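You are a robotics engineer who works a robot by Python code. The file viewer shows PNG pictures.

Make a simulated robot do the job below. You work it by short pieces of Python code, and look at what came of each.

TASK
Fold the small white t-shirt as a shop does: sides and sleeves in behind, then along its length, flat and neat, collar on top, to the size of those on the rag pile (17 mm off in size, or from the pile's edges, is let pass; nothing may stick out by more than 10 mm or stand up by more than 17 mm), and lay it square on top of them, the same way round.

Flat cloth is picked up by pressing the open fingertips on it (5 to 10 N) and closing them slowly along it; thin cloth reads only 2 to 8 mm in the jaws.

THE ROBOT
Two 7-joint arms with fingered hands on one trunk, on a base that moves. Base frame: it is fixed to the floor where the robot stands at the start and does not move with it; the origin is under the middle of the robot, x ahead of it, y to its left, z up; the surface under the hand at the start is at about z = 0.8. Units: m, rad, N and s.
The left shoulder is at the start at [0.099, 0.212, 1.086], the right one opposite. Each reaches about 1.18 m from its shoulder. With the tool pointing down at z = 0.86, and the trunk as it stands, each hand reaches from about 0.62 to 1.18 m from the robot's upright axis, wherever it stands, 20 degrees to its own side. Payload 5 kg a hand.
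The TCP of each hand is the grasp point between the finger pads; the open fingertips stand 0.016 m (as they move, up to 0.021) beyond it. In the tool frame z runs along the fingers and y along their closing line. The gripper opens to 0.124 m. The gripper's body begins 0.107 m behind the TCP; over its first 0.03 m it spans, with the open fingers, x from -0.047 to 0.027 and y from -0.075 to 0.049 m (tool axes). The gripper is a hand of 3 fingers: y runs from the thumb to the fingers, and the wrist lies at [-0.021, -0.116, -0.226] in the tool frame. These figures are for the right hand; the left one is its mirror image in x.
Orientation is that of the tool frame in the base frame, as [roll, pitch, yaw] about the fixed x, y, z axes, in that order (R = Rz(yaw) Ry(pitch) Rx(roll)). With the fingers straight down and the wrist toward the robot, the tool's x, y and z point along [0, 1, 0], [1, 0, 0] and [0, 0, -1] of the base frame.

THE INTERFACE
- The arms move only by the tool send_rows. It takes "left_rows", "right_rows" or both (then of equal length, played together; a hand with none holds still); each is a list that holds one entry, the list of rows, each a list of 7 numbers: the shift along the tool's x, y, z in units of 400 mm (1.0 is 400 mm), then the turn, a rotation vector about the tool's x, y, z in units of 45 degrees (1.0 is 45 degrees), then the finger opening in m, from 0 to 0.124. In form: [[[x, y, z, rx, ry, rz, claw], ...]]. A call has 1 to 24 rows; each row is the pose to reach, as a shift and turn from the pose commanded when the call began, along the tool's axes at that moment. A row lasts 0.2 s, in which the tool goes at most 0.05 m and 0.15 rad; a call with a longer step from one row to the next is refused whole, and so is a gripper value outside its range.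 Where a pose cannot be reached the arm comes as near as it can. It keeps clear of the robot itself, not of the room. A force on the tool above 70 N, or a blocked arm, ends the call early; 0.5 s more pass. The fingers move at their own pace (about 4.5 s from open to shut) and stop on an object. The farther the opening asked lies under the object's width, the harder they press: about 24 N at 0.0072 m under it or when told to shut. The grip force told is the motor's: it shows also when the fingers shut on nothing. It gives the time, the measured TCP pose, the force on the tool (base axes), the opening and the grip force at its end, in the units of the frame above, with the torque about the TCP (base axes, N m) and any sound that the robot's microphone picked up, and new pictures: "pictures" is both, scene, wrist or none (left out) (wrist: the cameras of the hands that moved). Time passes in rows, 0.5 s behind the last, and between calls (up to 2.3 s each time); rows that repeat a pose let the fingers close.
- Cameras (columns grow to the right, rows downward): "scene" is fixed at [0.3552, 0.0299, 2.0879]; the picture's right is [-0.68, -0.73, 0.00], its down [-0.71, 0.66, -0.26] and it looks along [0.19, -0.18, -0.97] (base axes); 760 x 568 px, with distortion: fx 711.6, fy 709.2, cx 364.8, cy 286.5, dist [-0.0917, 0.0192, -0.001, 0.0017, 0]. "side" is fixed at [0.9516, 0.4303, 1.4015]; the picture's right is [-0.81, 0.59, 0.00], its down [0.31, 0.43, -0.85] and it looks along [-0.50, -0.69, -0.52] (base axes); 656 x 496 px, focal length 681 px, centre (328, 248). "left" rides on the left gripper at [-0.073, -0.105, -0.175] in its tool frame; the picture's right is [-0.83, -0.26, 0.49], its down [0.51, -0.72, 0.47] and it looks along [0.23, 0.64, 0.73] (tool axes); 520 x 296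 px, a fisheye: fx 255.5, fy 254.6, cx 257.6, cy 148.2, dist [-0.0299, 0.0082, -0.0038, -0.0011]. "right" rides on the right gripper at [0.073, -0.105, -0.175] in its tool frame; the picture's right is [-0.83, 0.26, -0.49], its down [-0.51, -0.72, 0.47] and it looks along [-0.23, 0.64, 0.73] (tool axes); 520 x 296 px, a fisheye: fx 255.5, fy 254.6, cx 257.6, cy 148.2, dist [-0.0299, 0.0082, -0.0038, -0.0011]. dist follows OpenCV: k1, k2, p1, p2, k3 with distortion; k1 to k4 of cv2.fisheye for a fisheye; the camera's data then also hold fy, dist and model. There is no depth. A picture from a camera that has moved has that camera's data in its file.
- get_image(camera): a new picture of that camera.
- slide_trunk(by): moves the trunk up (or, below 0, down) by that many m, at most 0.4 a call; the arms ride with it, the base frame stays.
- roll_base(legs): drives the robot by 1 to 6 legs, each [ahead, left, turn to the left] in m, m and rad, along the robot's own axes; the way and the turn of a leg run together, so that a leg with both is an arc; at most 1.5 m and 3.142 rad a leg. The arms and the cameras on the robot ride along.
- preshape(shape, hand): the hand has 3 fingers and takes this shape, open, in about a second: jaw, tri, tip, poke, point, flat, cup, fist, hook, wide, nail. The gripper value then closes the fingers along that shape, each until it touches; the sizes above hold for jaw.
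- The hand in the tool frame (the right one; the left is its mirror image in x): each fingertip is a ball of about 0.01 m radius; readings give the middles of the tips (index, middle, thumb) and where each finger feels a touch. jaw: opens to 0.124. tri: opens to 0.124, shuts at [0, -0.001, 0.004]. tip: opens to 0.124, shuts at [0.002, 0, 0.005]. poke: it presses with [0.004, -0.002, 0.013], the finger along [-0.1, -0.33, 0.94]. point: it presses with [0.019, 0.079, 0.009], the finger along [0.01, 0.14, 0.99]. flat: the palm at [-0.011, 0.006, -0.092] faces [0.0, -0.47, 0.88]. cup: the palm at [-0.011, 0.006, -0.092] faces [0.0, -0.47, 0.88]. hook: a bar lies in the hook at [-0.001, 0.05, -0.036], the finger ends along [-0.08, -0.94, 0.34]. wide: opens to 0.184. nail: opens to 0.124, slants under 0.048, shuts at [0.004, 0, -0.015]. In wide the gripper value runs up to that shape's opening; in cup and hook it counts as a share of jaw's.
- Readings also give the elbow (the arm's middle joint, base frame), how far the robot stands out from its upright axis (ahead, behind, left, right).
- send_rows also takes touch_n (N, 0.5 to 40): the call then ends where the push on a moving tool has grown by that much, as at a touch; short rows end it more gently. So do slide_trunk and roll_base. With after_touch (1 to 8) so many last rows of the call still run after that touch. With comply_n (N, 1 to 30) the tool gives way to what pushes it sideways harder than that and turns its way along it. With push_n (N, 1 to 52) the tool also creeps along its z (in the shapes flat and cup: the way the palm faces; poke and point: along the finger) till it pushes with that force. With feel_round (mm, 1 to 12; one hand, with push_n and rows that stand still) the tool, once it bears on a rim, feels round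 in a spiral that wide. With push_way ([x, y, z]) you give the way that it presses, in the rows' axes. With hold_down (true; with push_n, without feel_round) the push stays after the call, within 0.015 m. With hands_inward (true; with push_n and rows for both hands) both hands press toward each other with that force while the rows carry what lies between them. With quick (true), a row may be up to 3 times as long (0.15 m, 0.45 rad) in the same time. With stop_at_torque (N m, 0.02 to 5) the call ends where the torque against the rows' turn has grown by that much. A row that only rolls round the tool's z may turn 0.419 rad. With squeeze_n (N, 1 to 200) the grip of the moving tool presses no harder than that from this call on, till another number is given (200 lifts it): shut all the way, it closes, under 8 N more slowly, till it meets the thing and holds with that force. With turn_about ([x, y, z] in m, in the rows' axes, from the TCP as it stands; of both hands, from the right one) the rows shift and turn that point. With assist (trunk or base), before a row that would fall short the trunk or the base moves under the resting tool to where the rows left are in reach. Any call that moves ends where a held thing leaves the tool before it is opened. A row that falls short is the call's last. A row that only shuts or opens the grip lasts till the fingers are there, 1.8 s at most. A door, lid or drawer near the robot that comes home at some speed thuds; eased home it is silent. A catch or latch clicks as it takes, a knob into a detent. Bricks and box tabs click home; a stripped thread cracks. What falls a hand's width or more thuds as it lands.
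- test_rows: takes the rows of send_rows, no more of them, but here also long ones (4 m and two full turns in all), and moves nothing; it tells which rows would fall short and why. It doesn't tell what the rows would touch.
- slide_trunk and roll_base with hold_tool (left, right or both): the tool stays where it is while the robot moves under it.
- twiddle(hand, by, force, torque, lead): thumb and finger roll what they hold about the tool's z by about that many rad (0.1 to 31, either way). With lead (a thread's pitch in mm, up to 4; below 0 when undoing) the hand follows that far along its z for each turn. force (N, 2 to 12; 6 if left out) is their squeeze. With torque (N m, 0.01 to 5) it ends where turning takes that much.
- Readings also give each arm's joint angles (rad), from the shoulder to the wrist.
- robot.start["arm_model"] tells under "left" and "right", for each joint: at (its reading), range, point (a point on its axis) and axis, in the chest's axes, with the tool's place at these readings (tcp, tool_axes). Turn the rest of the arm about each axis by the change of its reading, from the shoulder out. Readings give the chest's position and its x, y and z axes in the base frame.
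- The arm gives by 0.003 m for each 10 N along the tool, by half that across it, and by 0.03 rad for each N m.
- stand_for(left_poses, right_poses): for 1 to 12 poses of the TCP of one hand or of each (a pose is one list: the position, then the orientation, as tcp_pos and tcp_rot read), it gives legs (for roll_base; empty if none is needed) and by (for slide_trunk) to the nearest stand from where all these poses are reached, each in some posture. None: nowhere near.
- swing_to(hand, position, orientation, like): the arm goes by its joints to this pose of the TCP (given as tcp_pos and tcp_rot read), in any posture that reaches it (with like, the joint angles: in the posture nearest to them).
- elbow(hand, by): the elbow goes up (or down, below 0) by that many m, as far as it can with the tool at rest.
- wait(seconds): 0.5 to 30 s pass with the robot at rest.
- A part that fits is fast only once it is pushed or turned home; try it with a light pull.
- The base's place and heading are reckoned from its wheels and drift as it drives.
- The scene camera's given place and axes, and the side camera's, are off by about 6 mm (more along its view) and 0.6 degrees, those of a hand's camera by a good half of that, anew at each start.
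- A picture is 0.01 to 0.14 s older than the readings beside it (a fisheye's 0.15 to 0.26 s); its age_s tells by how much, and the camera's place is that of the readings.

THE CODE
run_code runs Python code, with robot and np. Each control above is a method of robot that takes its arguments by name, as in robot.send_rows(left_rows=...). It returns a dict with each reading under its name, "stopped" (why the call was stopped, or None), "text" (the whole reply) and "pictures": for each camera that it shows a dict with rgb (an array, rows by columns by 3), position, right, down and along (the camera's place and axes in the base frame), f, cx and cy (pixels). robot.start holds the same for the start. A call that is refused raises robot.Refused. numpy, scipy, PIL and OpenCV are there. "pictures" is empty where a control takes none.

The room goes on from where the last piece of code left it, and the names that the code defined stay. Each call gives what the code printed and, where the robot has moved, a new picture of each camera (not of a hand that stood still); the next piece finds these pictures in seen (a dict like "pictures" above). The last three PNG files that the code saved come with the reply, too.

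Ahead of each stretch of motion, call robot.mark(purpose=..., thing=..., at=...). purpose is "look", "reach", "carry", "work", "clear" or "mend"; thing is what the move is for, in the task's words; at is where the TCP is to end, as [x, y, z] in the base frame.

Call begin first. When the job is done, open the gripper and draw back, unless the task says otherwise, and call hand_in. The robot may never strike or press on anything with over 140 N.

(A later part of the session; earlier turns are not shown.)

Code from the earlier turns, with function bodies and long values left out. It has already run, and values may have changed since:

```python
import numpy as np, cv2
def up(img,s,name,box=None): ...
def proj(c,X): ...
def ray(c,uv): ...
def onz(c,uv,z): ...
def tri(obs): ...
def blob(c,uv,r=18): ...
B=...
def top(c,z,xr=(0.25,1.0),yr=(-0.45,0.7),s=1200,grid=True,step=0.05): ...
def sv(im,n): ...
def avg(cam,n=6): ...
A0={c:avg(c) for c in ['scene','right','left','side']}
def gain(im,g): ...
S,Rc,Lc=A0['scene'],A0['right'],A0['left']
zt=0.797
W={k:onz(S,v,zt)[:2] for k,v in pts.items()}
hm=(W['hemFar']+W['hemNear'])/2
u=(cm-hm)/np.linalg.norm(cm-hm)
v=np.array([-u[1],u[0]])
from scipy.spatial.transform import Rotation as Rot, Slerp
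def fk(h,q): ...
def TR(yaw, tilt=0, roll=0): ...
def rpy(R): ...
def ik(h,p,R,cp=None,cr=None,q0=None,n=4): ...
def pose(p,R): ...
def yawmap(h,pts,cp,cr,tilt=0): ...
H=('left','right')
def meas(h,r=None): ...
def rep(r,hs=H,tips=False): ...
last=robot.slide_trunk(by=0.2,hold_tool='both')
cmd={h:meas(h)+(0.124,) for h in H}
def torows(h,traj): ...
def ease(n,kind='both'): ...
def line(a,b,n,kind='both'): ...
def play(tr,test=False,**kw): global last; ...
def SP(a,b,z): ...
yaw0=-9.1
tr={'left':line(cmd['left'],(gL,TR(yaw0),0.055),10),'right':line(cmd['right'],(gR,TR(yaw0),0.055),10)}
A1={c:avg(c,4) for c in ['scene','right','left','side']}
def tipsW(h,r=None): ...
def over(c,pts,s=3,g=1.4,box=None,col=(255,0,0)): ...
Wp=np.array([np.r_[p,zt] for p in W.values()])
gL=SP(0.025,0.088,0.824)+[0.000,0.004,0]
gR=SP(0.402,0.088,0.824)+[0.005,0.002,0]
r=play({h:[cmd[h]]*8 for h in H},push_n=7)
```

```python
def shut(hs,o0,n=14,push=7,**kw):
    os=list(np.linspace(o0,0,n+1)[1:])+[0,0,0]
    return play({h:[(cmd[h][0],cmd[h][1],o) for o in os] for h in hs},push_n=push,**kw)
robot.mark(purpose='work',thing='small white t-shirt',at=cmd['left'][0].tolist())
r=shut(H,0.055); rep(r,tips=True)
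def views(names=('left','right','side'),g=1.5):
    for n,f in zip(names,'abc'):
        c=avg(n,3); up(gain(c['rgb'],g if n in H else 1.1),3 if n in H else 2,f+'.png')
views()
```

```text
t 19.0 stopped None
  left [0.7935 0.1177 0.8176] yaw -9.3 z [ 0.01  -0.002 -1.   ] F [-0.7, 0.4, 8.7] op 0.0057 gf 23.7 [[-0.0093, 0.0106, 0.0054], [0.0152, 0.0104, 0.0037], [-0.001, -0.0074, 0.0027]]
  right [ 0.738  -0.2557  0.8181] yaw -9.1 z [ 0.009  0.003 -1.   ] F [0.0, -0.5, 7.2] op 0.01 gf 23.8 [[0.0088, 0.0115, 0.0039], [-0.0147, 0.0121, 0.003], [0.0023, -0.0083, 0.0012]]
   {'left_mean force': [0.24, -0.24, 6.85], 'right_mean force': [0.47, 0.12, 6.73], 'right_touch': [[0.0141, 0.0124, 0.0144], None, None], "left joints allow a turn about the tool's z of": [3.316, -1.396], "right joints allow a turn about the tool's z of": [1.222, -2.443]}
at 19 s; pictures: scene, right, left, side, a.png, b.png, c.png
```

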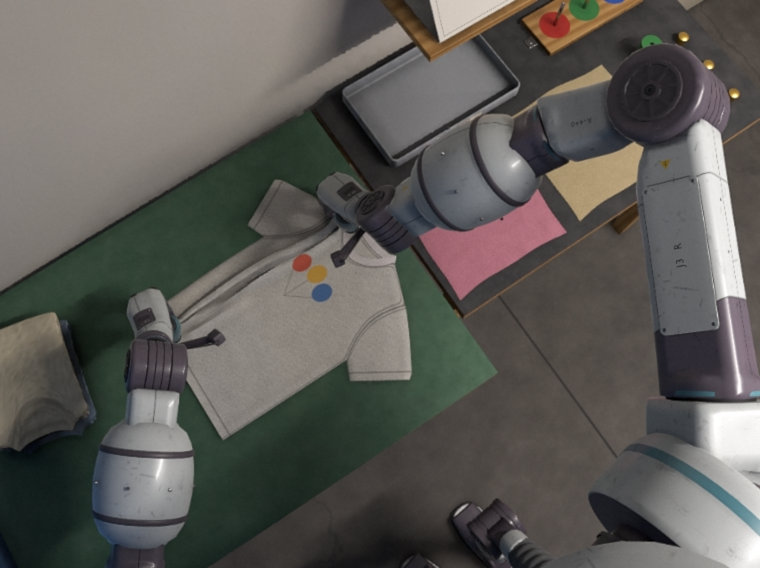

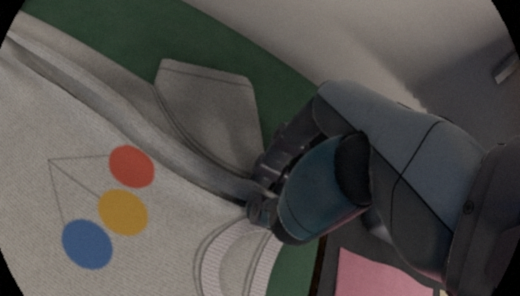

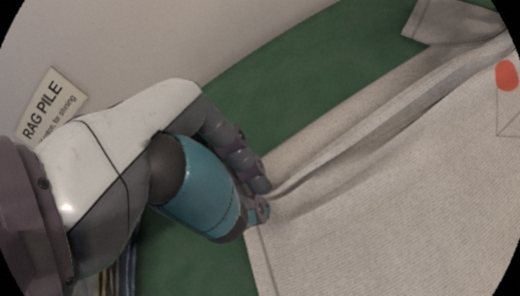

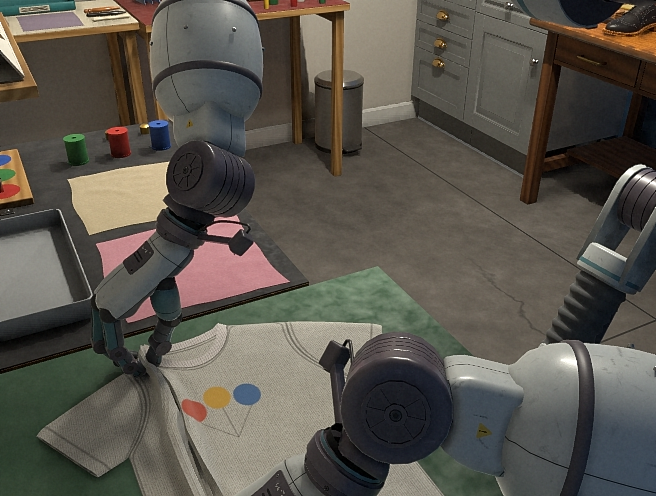

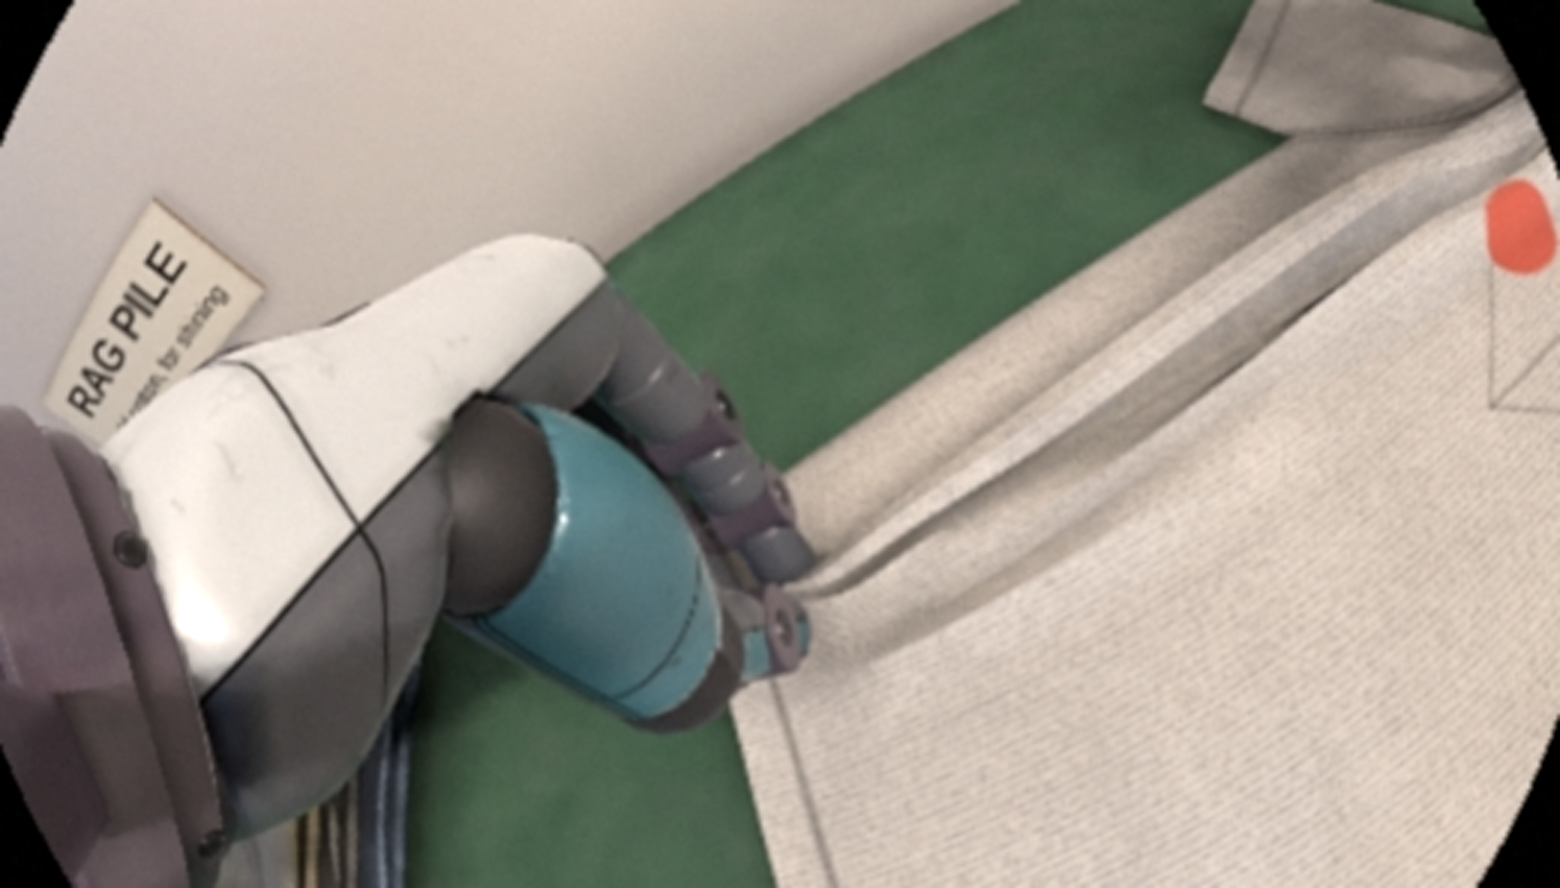

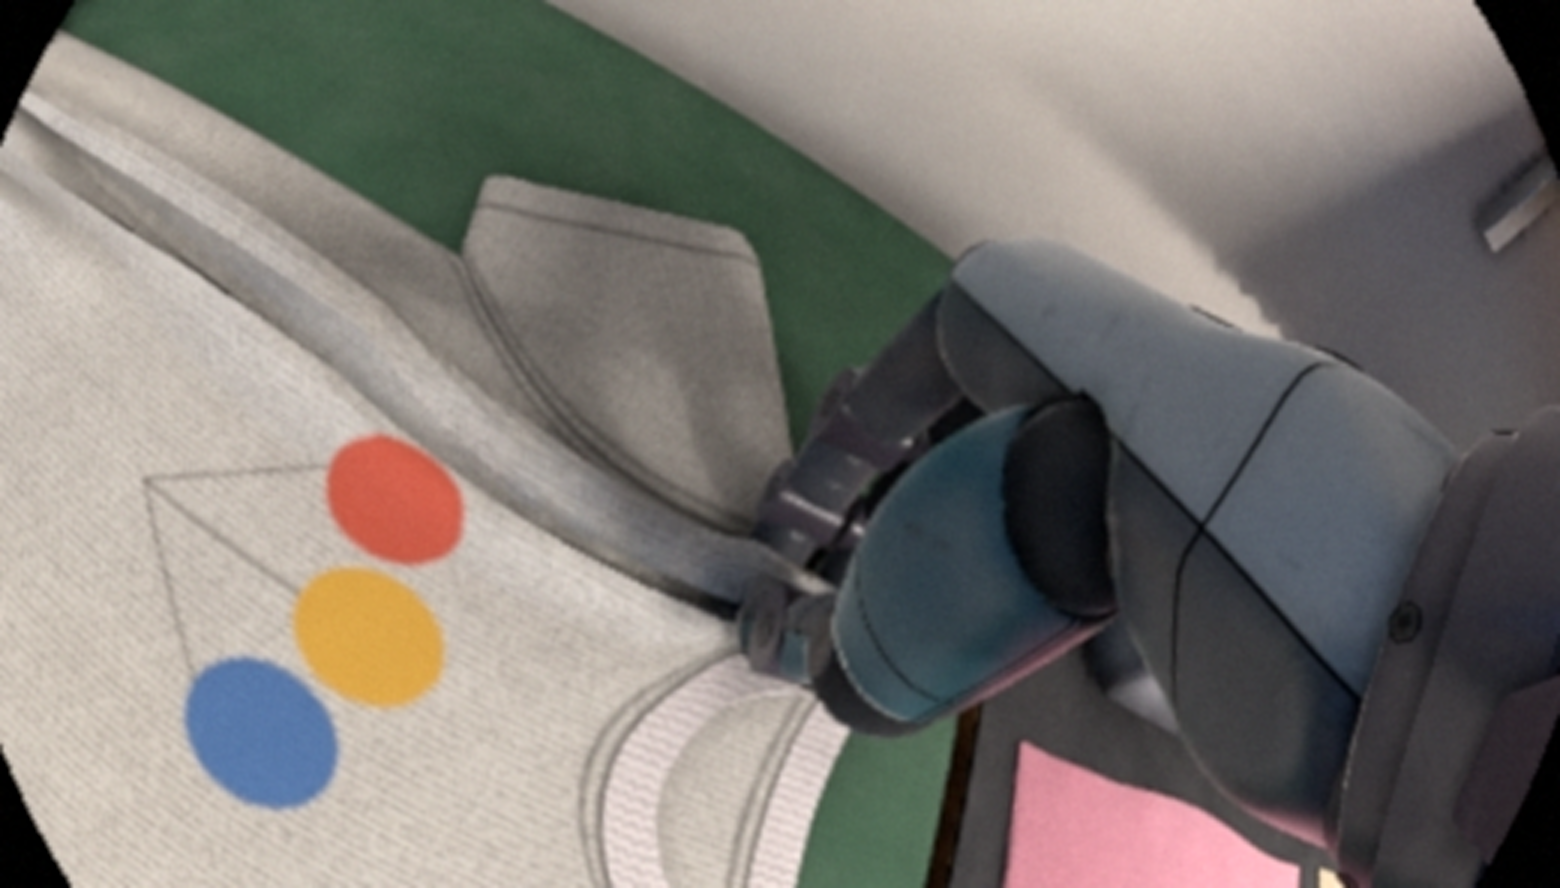

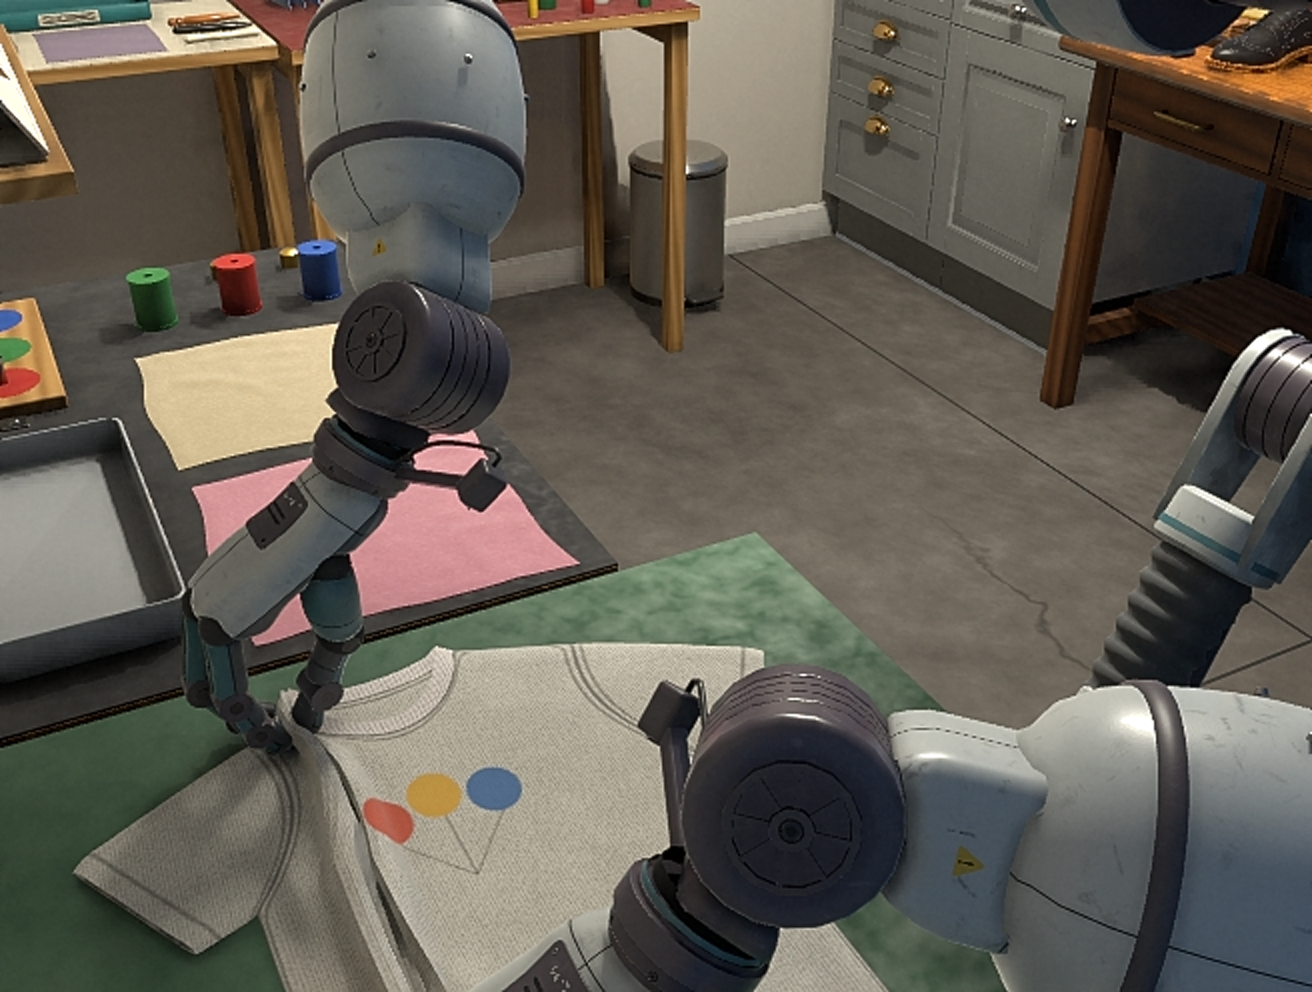

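```python
print('easel',tri([(S,(431,59)),(A0['side'],(37,96))]))
V3=np.r_[v,0];U3=np.r_[u,0];Z3=np.array([0,0,1.])
g0={h:cmd[h][0].copy() for h in H}
robot.mark(purpose='work',thing='small white t-shirt',at=(g0['left']+0.12*Z3).tolist())
r=play({h:line(cmd[h],(g0[h]+0.12*Z3+0.0*V3,TR(yaw0),0),8) for h in H}); rep(r,tips=True)
views()
```

```text
easel (array([ 0.7541, -0.4814,  1.105 ]), [array([-0.5, -1.7]), array([2.2, 0.8])])
t 21.3 stopped None
  left [0.7932 0.1175 0.9332] yaw -9.4 z [ 0.005  0.001 -1.   ] F [0.2, -0.2, -0.5] op 0.0043 gf 23.8 [[-0.0083, 0.0116, 0.0042], [0.0144, 0.0085, 0.0027], [0.0002, -0.0079, 0.0029]]
  right [ 0.7377 -0.2557  0.9341] yaw -9.1 z [ 0.004  0.001 -1.   ] F [-0.2, 0.5, -0.6] op 0.0097 gf 23.5 [[0.0092, 0.0132, 0.0042], [-0.0147, 0.0121, 0.003], [0.0023, -0.0083, 0.0012]]
   {"left joints allow a turn about the tool's z of": [3.491, -1.047], "right joints allow a turn about the tool's z of": [1.92, -0.698]}
at 22 s; pictures: scene, right, left, side, a.png, b.png, c.png
```

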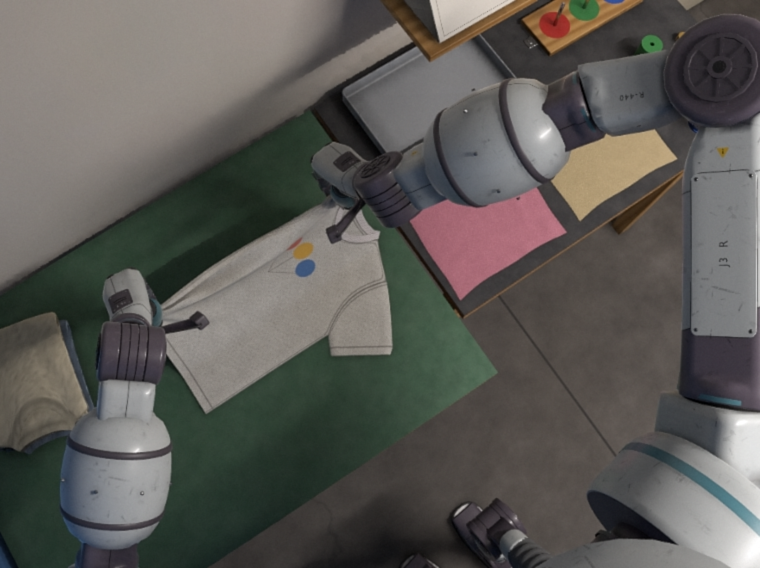

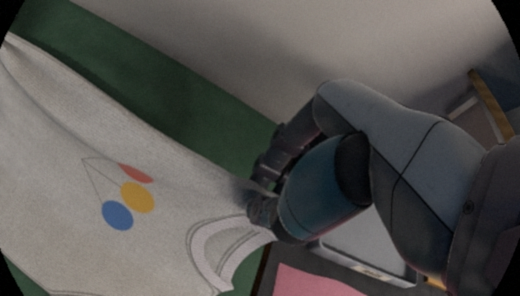

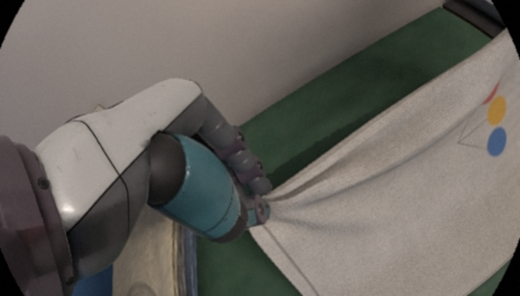

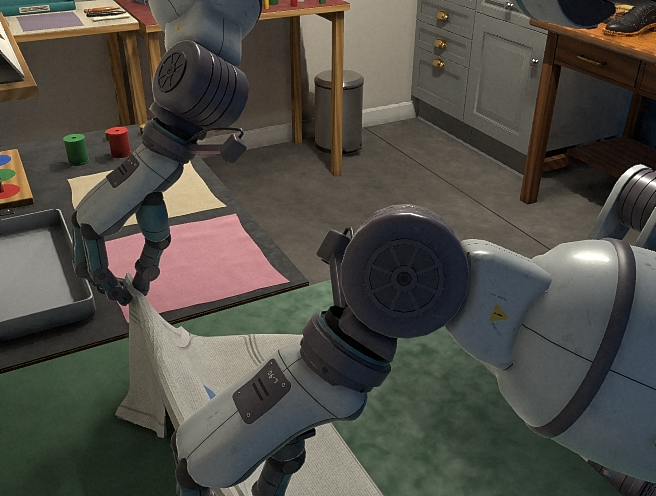

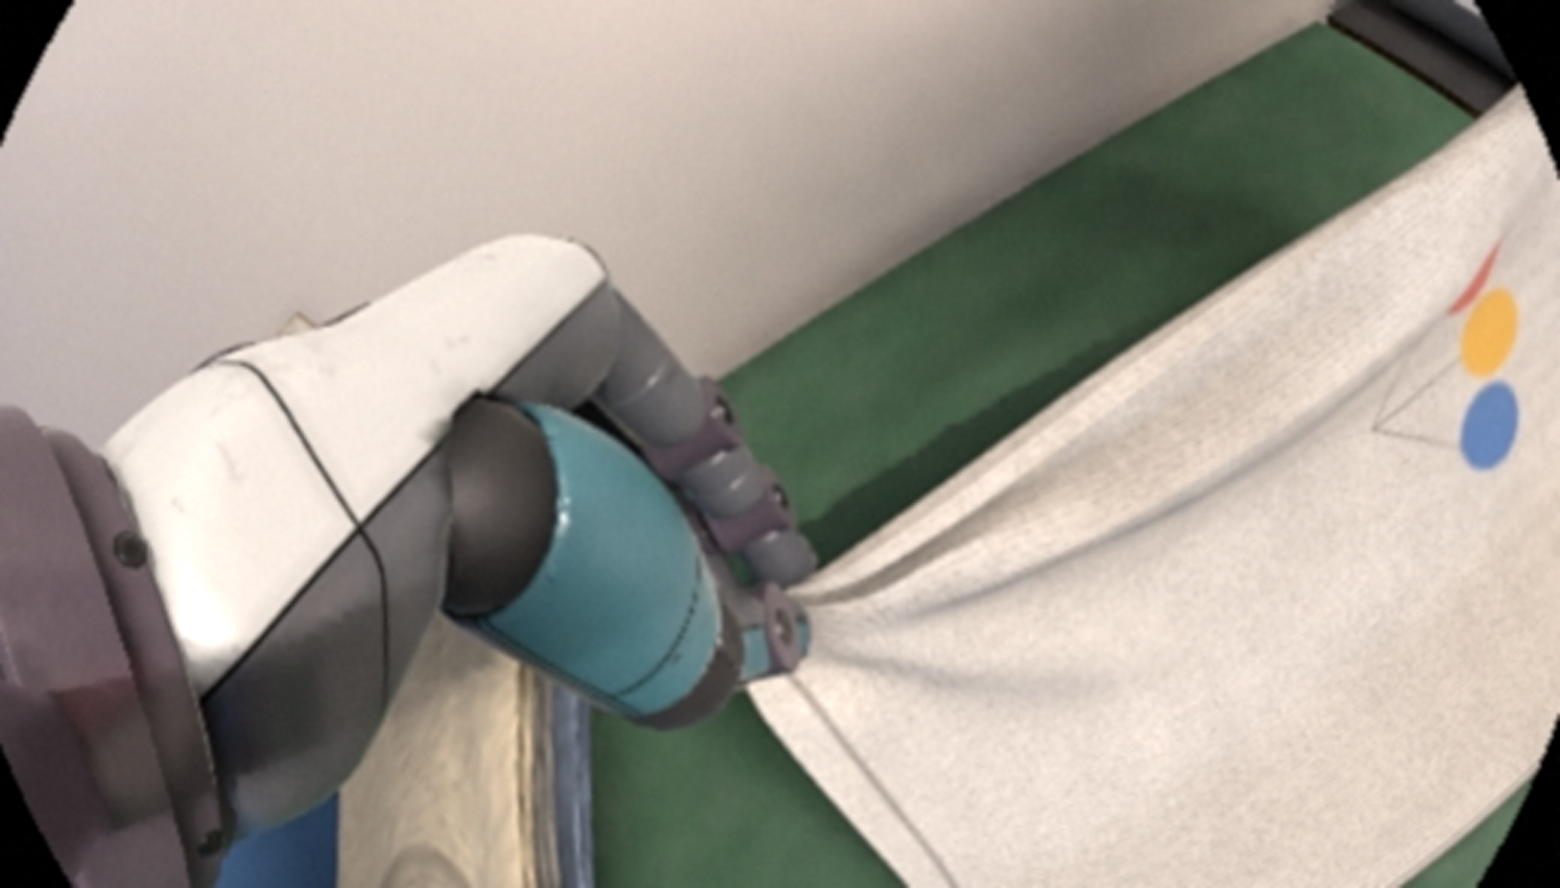

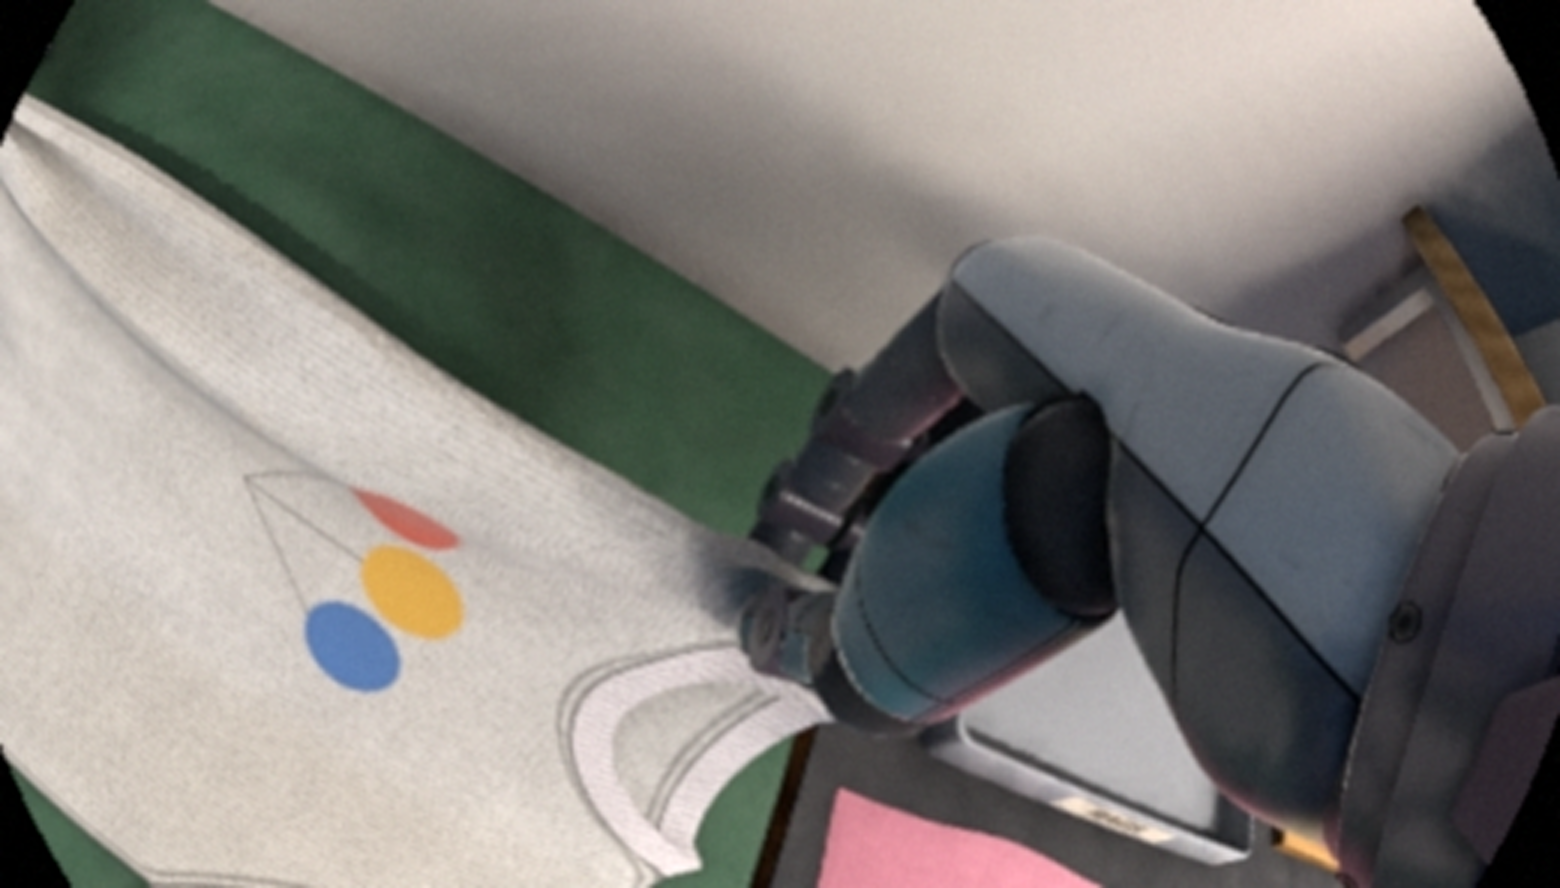

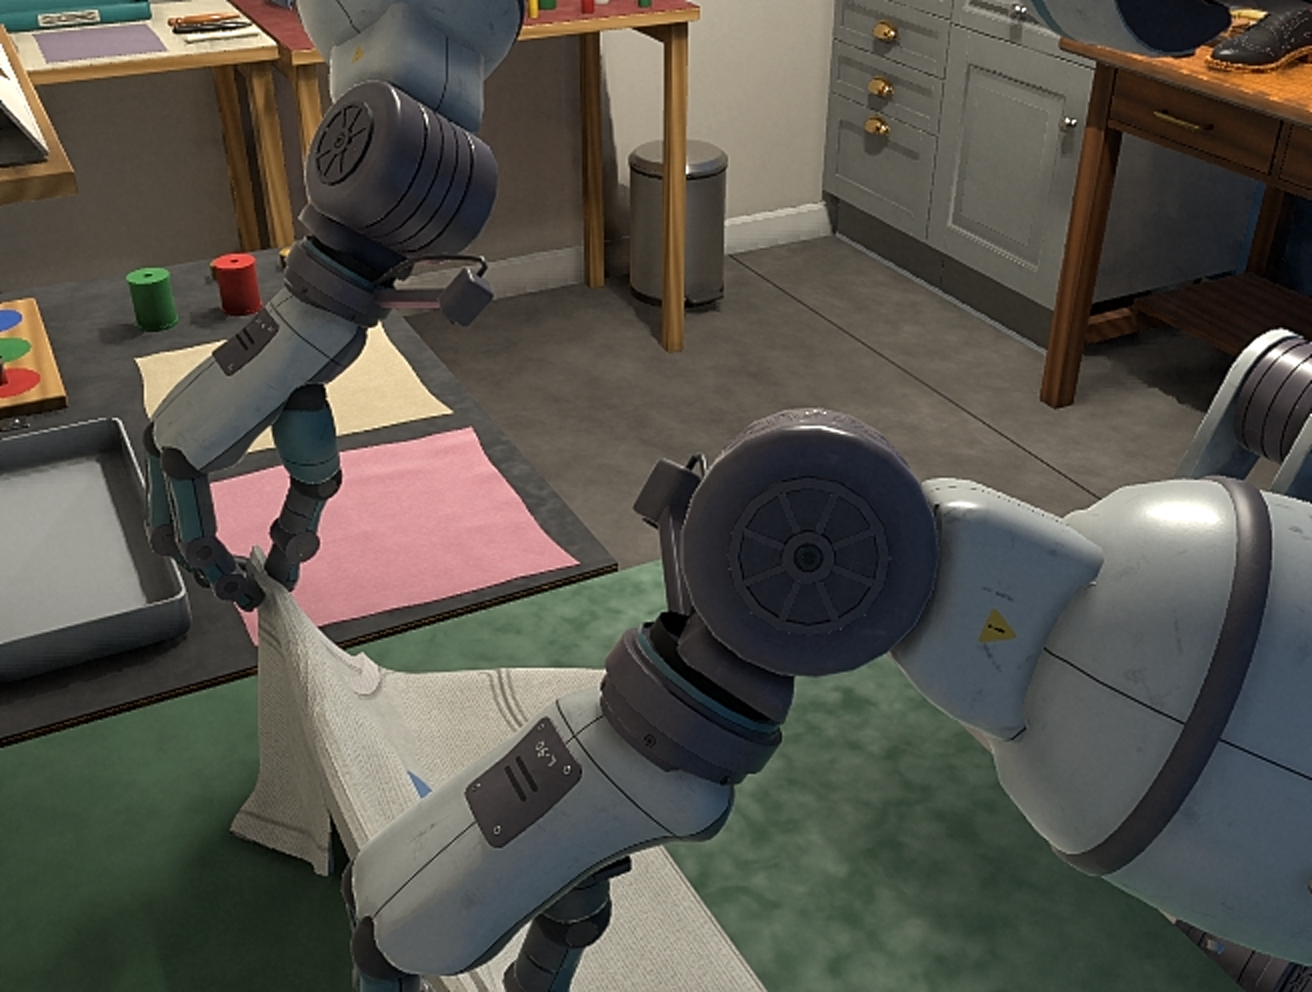

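```python
a2=np.radians(-80); u2=np.array([np.cos(a2),np.sin(a2),0]); v2=np.array([-u2[1],u2[0],0]); H2=np.array([0.51,0.17,0])
d0=np.linalg.norm(cmd['left'][0]-cmd['right'][0]); print(d0)
def Q(a,b,z): return H2+a*u2+b*v2+z*Z3
uu={'left':0.020,'right':0.020+d0+0.012}
def curve(a,b,n,fxy,fz,fr=None):
    sl=Slerp([0,1],Rot.from_matrix([a[1],b[1]])); out=[]
    for s in ease(n):
        p=np.array(a[0],float).copy(); d=np.array(b[0])-a[0]
        p[:2]+=d[:2]*fxy(s); p[2]+=d[2]*fz(s)
        out.append((p,sl(min(1,(fr or fxy)(s))).as_matrix(),a[2]+(b[2]-a[2])*s))
    return out
def pair(m0,ang0,dd0,m1,ang1,dd1,n,fxy,fz,R0,R1,op=0,fd=lambda s:s):
    out={h:[] for h in H}; sl={h:Slerp([0,1],Rot.from_matrix([R0[h],R1[h]])) for h in H}
    for s in ease(n):
        w=fxy(s); m=m0+(m1-m0)*np.array([w,w,fz(s)]); a=ang0+(ang1-ang0)*w; d=dd0+(dd1-dd0)*fd(s)
        e=np.array([np.cos(a),np.sin(a),0])
        for h,sg in (('left',-1),('right',1)): out[h].append((m+sg*d/2*e,sl[h](min(1,w)).as_matrix(),op))
    return out
def pstate():
    l,r_=cmd['left'][0],cmd['right'][0]; d=r_-l
    return (l+r_)/2,np.arctan2(d[1],d[0]),np.linalg.norm(d[:2])
m0,an0,dd0=pstate()
m1=Q((uu['left']+uu['right'])/2,0.335,1.19)
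tr=pair(m0,an0,dd0,m1,a2,d0+0.012,18,lambda s:s**2,lambda s:1-(1-s)**1.6,{h:cmd[h][1] for h in H},{h:TR(10,20) for h in H},fd=lambda s:min(1,2*s))
print(play(tr,test=True))
# check the later lay-down end too
tr2={h:tr[h][5::6]+[(Q(uu[h],0.17,1.0),TR(10,28),0),(Q(uu[h],0.015,0.825),TR(10,35),0),(Q(uu[h],-0.03,0.85),TR(10,35),0)] for h in H}
print(play(tr2,test=True))
```

```text
0.3775023973433811
every row is in reach
left fingertips at the last pose, as now bent (base frame): [[0.856, 0.203, 1.185], [0.85, 0.225, 1.185], [0.836, 0.207, 1.18]]
right fingertips at the last pose, as now bent (base frame): [[0.923, -0.164, 1.187], [0.925, -0.188, 1.188], [0.903, -0.175, 1.183]]
every row is in reach
left fingertips at the last pose, as now bent (base frame): [[0.496, 0.14, 0.847], [0.49, 0.162, 0.847], [0.479, 0.145, 0.838]]
right fingertips at the last pose, as now bent (base frame): [[0.563, -0.227, 0.85], [0.566, -0.251, 0.85], [0.545, -0.237, 0.84]]
at 22 s; pictures: scene, side
```

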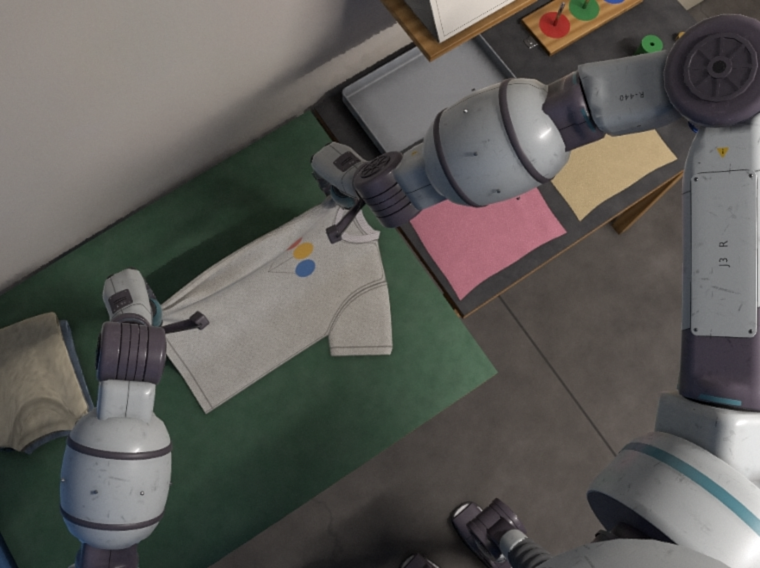

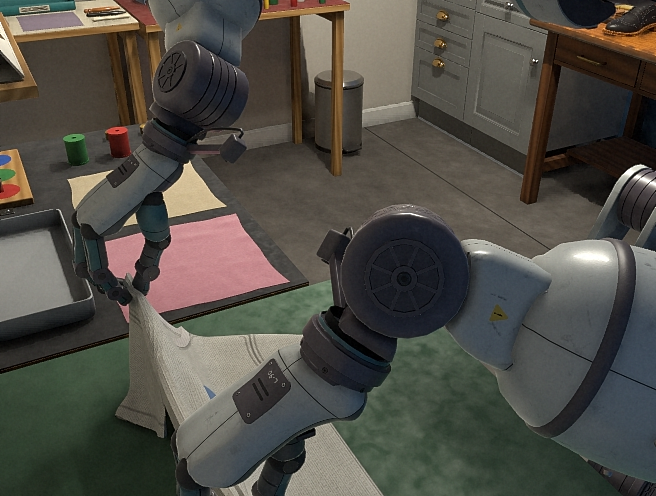

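```python
robot.mark(purpose='work',thing='small white t-shirt',at=tr['left'][-1][0].tolist())
r=play(tr); rep(r,tips=True); print(r['left_elbow'],r['right_elbow'],r['left_joint angles'],r['right_joint angles'])
views()
```

```text
t 26.4 stopped None
  left [0.8431 0.2082 1.1842] yaw 9.6 z [ 0.339  0.057 -0.939] F [0.4, -1.5, -0.6] op 0.0043 gf 24.0 [[-0.0083, 0.0116, 0.0042], [0.0144, 0.0085, 0.0027], [0.0002, -0.0077, 0.0023]]
  right [ 0.9104 -0.1752  1.1857] yaw 10.2 z [ 0.337  0.059 -0.94 ] F [-0.3, 2.2, -0.9] op 0.0097 gf 24.3 [[0.0092, 0.0132, 0.0042], [-0.0147, 0.0121, 0.003], [0.0026, -0.0071, 0.0009]]
   {"left joints allow a turn about the tool's z of": [3.84, -0.698], "right joints allow a turn about the tool's z of": [1.047, -0.175]}
[0.415, 0.498, 1.1359] [0.398, -0.4979, 1.4689] [1.511, 0.695, -0.789, 1.881, 0.469, -1.557, 0.902] [-0.613, 2.442, 0.915, 1.656, 1.025, -0.599, 1.204]
at 28 s; pictures: scene, right, left, side, a.png, b.png, c.png
```

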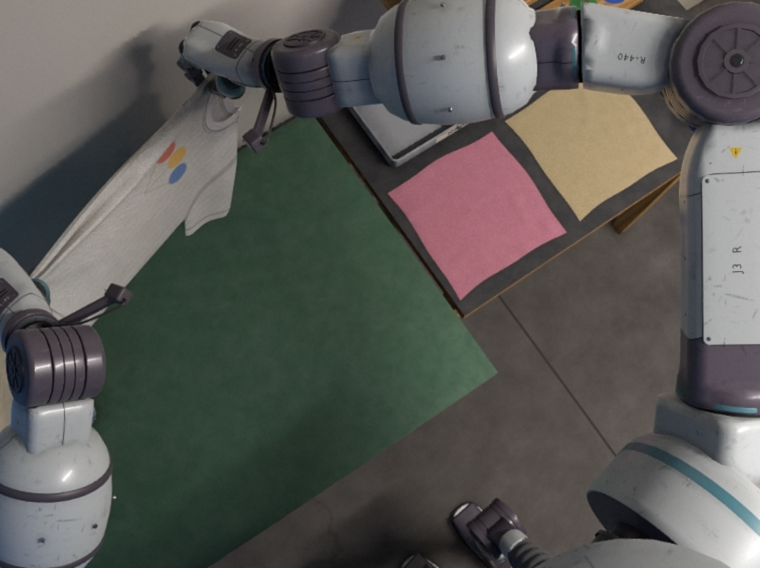

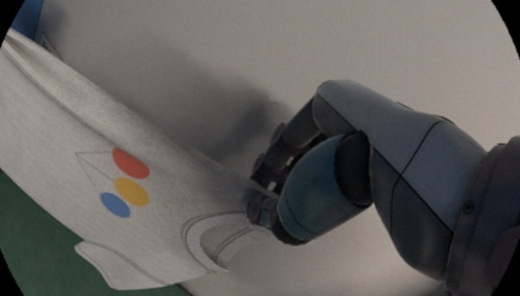

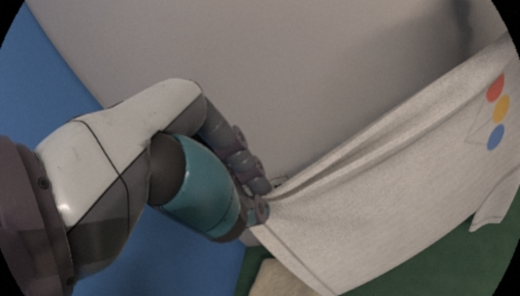

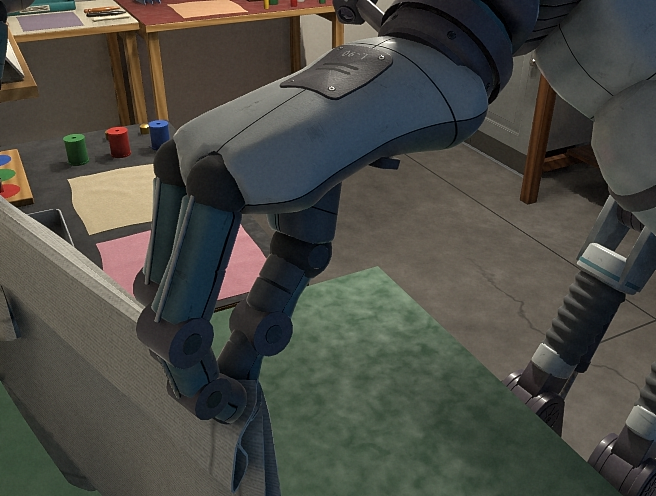

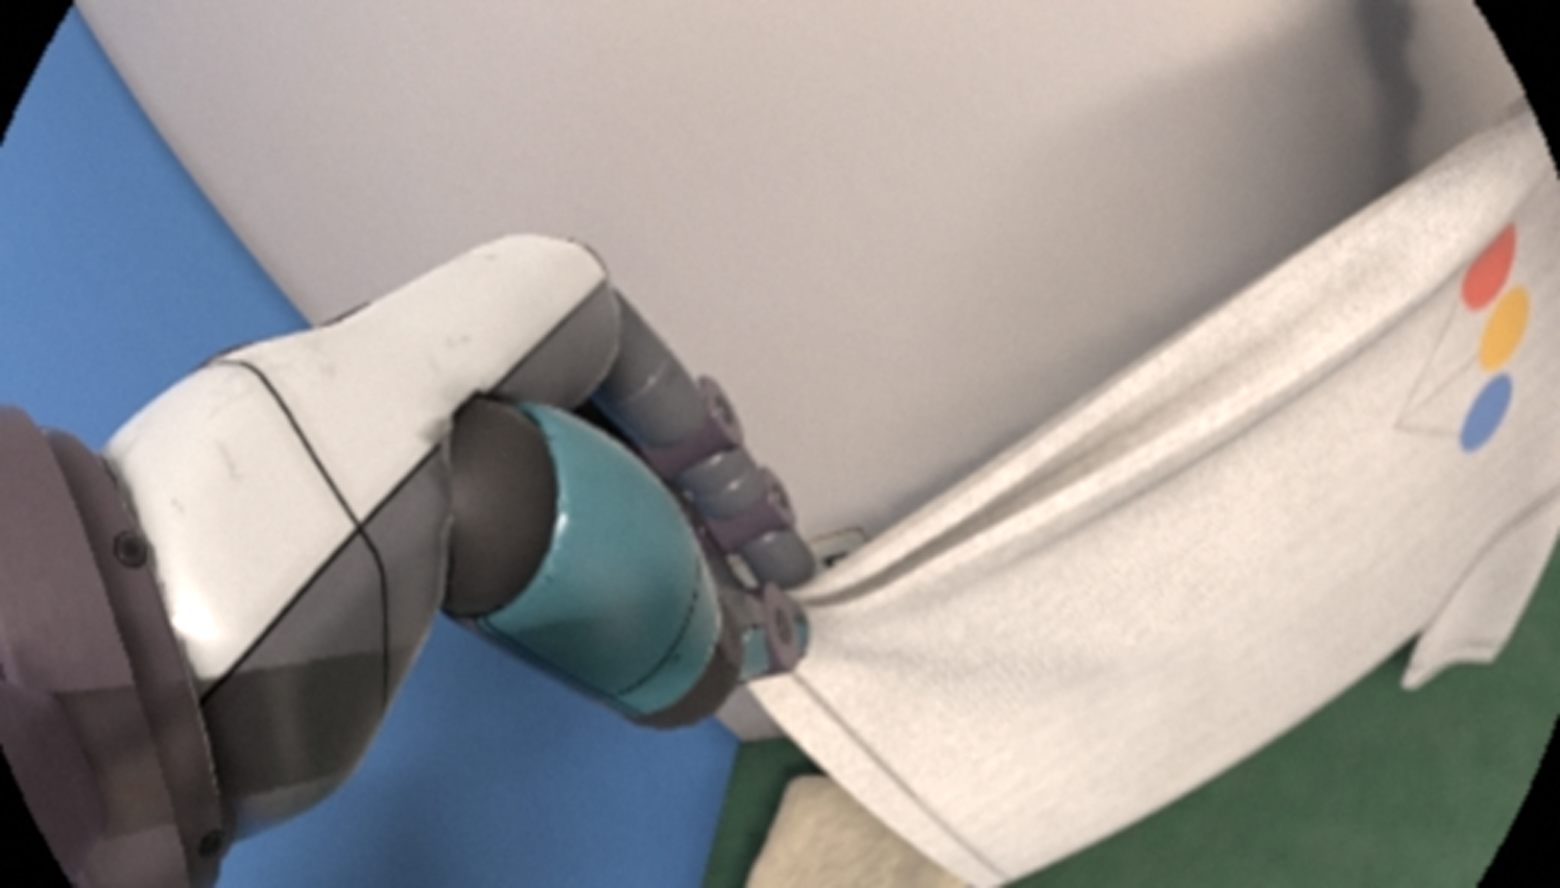

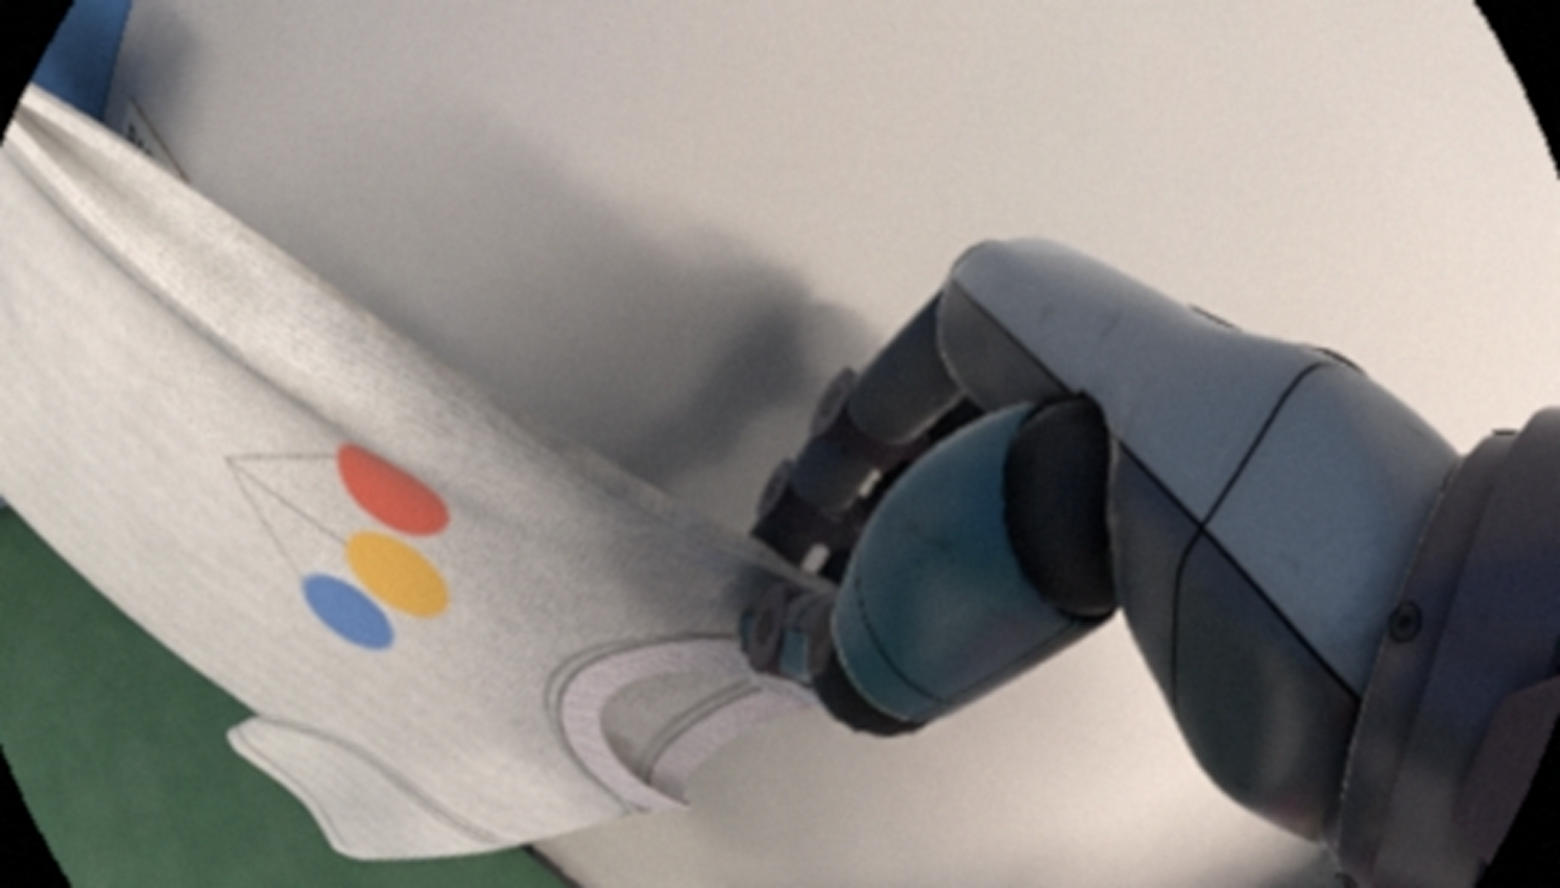

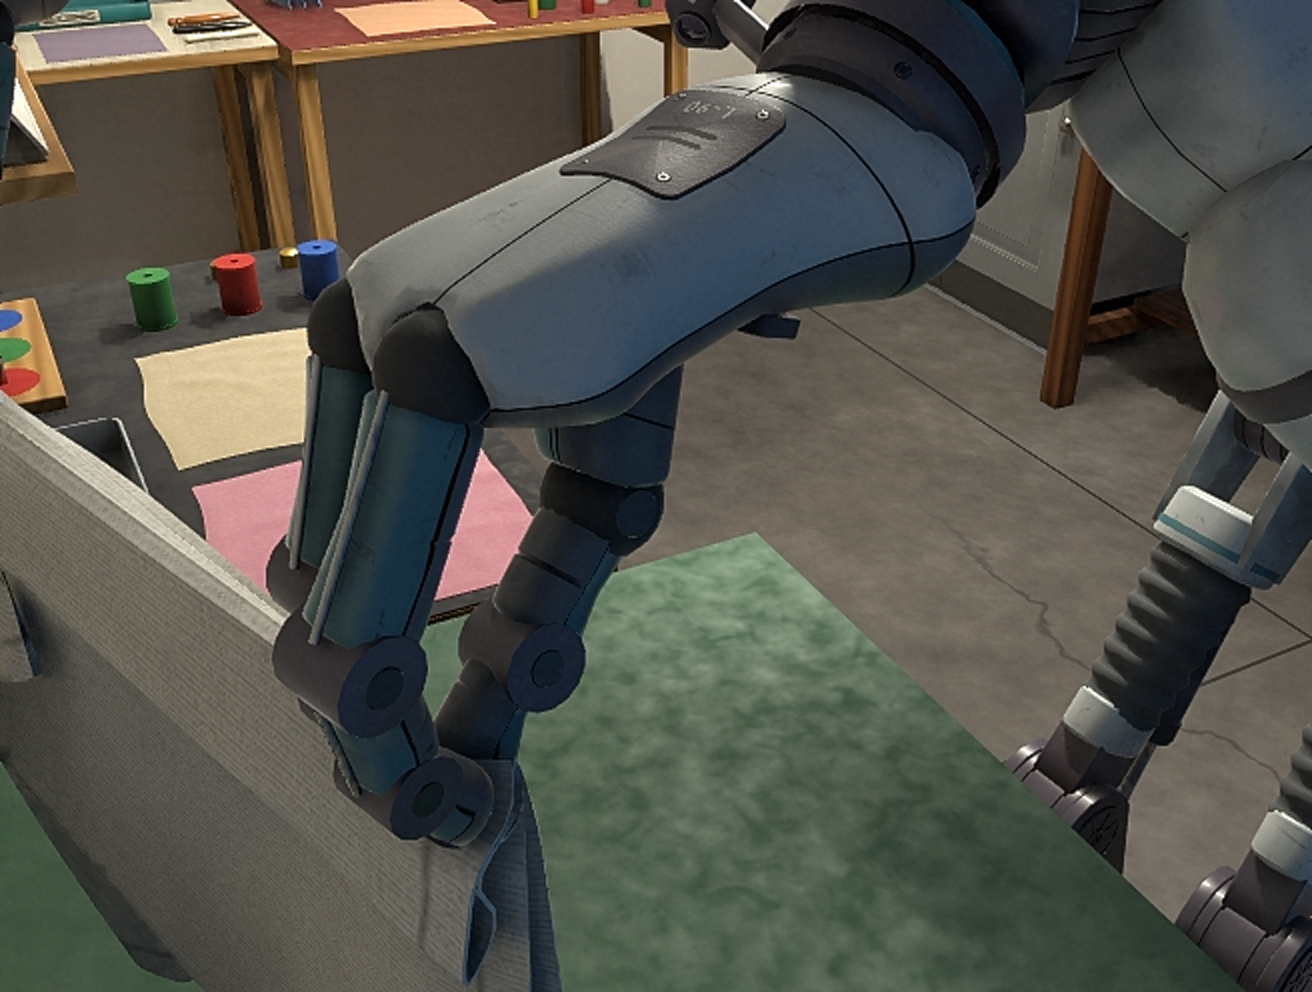

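```python
A2={c:avg(c,5) for c in ['scene','right','left','side']}
up(gain(A2['side']['rgb'],2.0),7,'a.png',(170,350,310,496))
for n,o in {'cuffTop':[('scene',(228,214)),('right',(114,285)),('left',(498,220))],'cuffLow':[('scene',(187,235)),('right',(76,246)),('left',(469,229))]}.items():
    X,e=tri([(A2[c],uv) for c,uv in o]); print(n,X,e,(X-H2)@u2,(X-H2)@v2)
up(gain(A2['scene']['rgb'],1.3),4,'b.png',(0,40,300,350))
```

```text
cuffTop [ 0.8871 -0.1012  0.8327] [array([-3.8, -0.2]), array([0.2, 4.2]), array([-0., -1.])] 0.3325388877481366 0.3243072492204939
cuffLow [ 0.8771 -0.0162  0.8985] [array([-2.7, -0. ]), array([-0.8,  3.6]), array([ 0.1, -1.8])] 0.24712549239452863 0.32923566189719283
at 28 s; pictures: a.png, b.png
```

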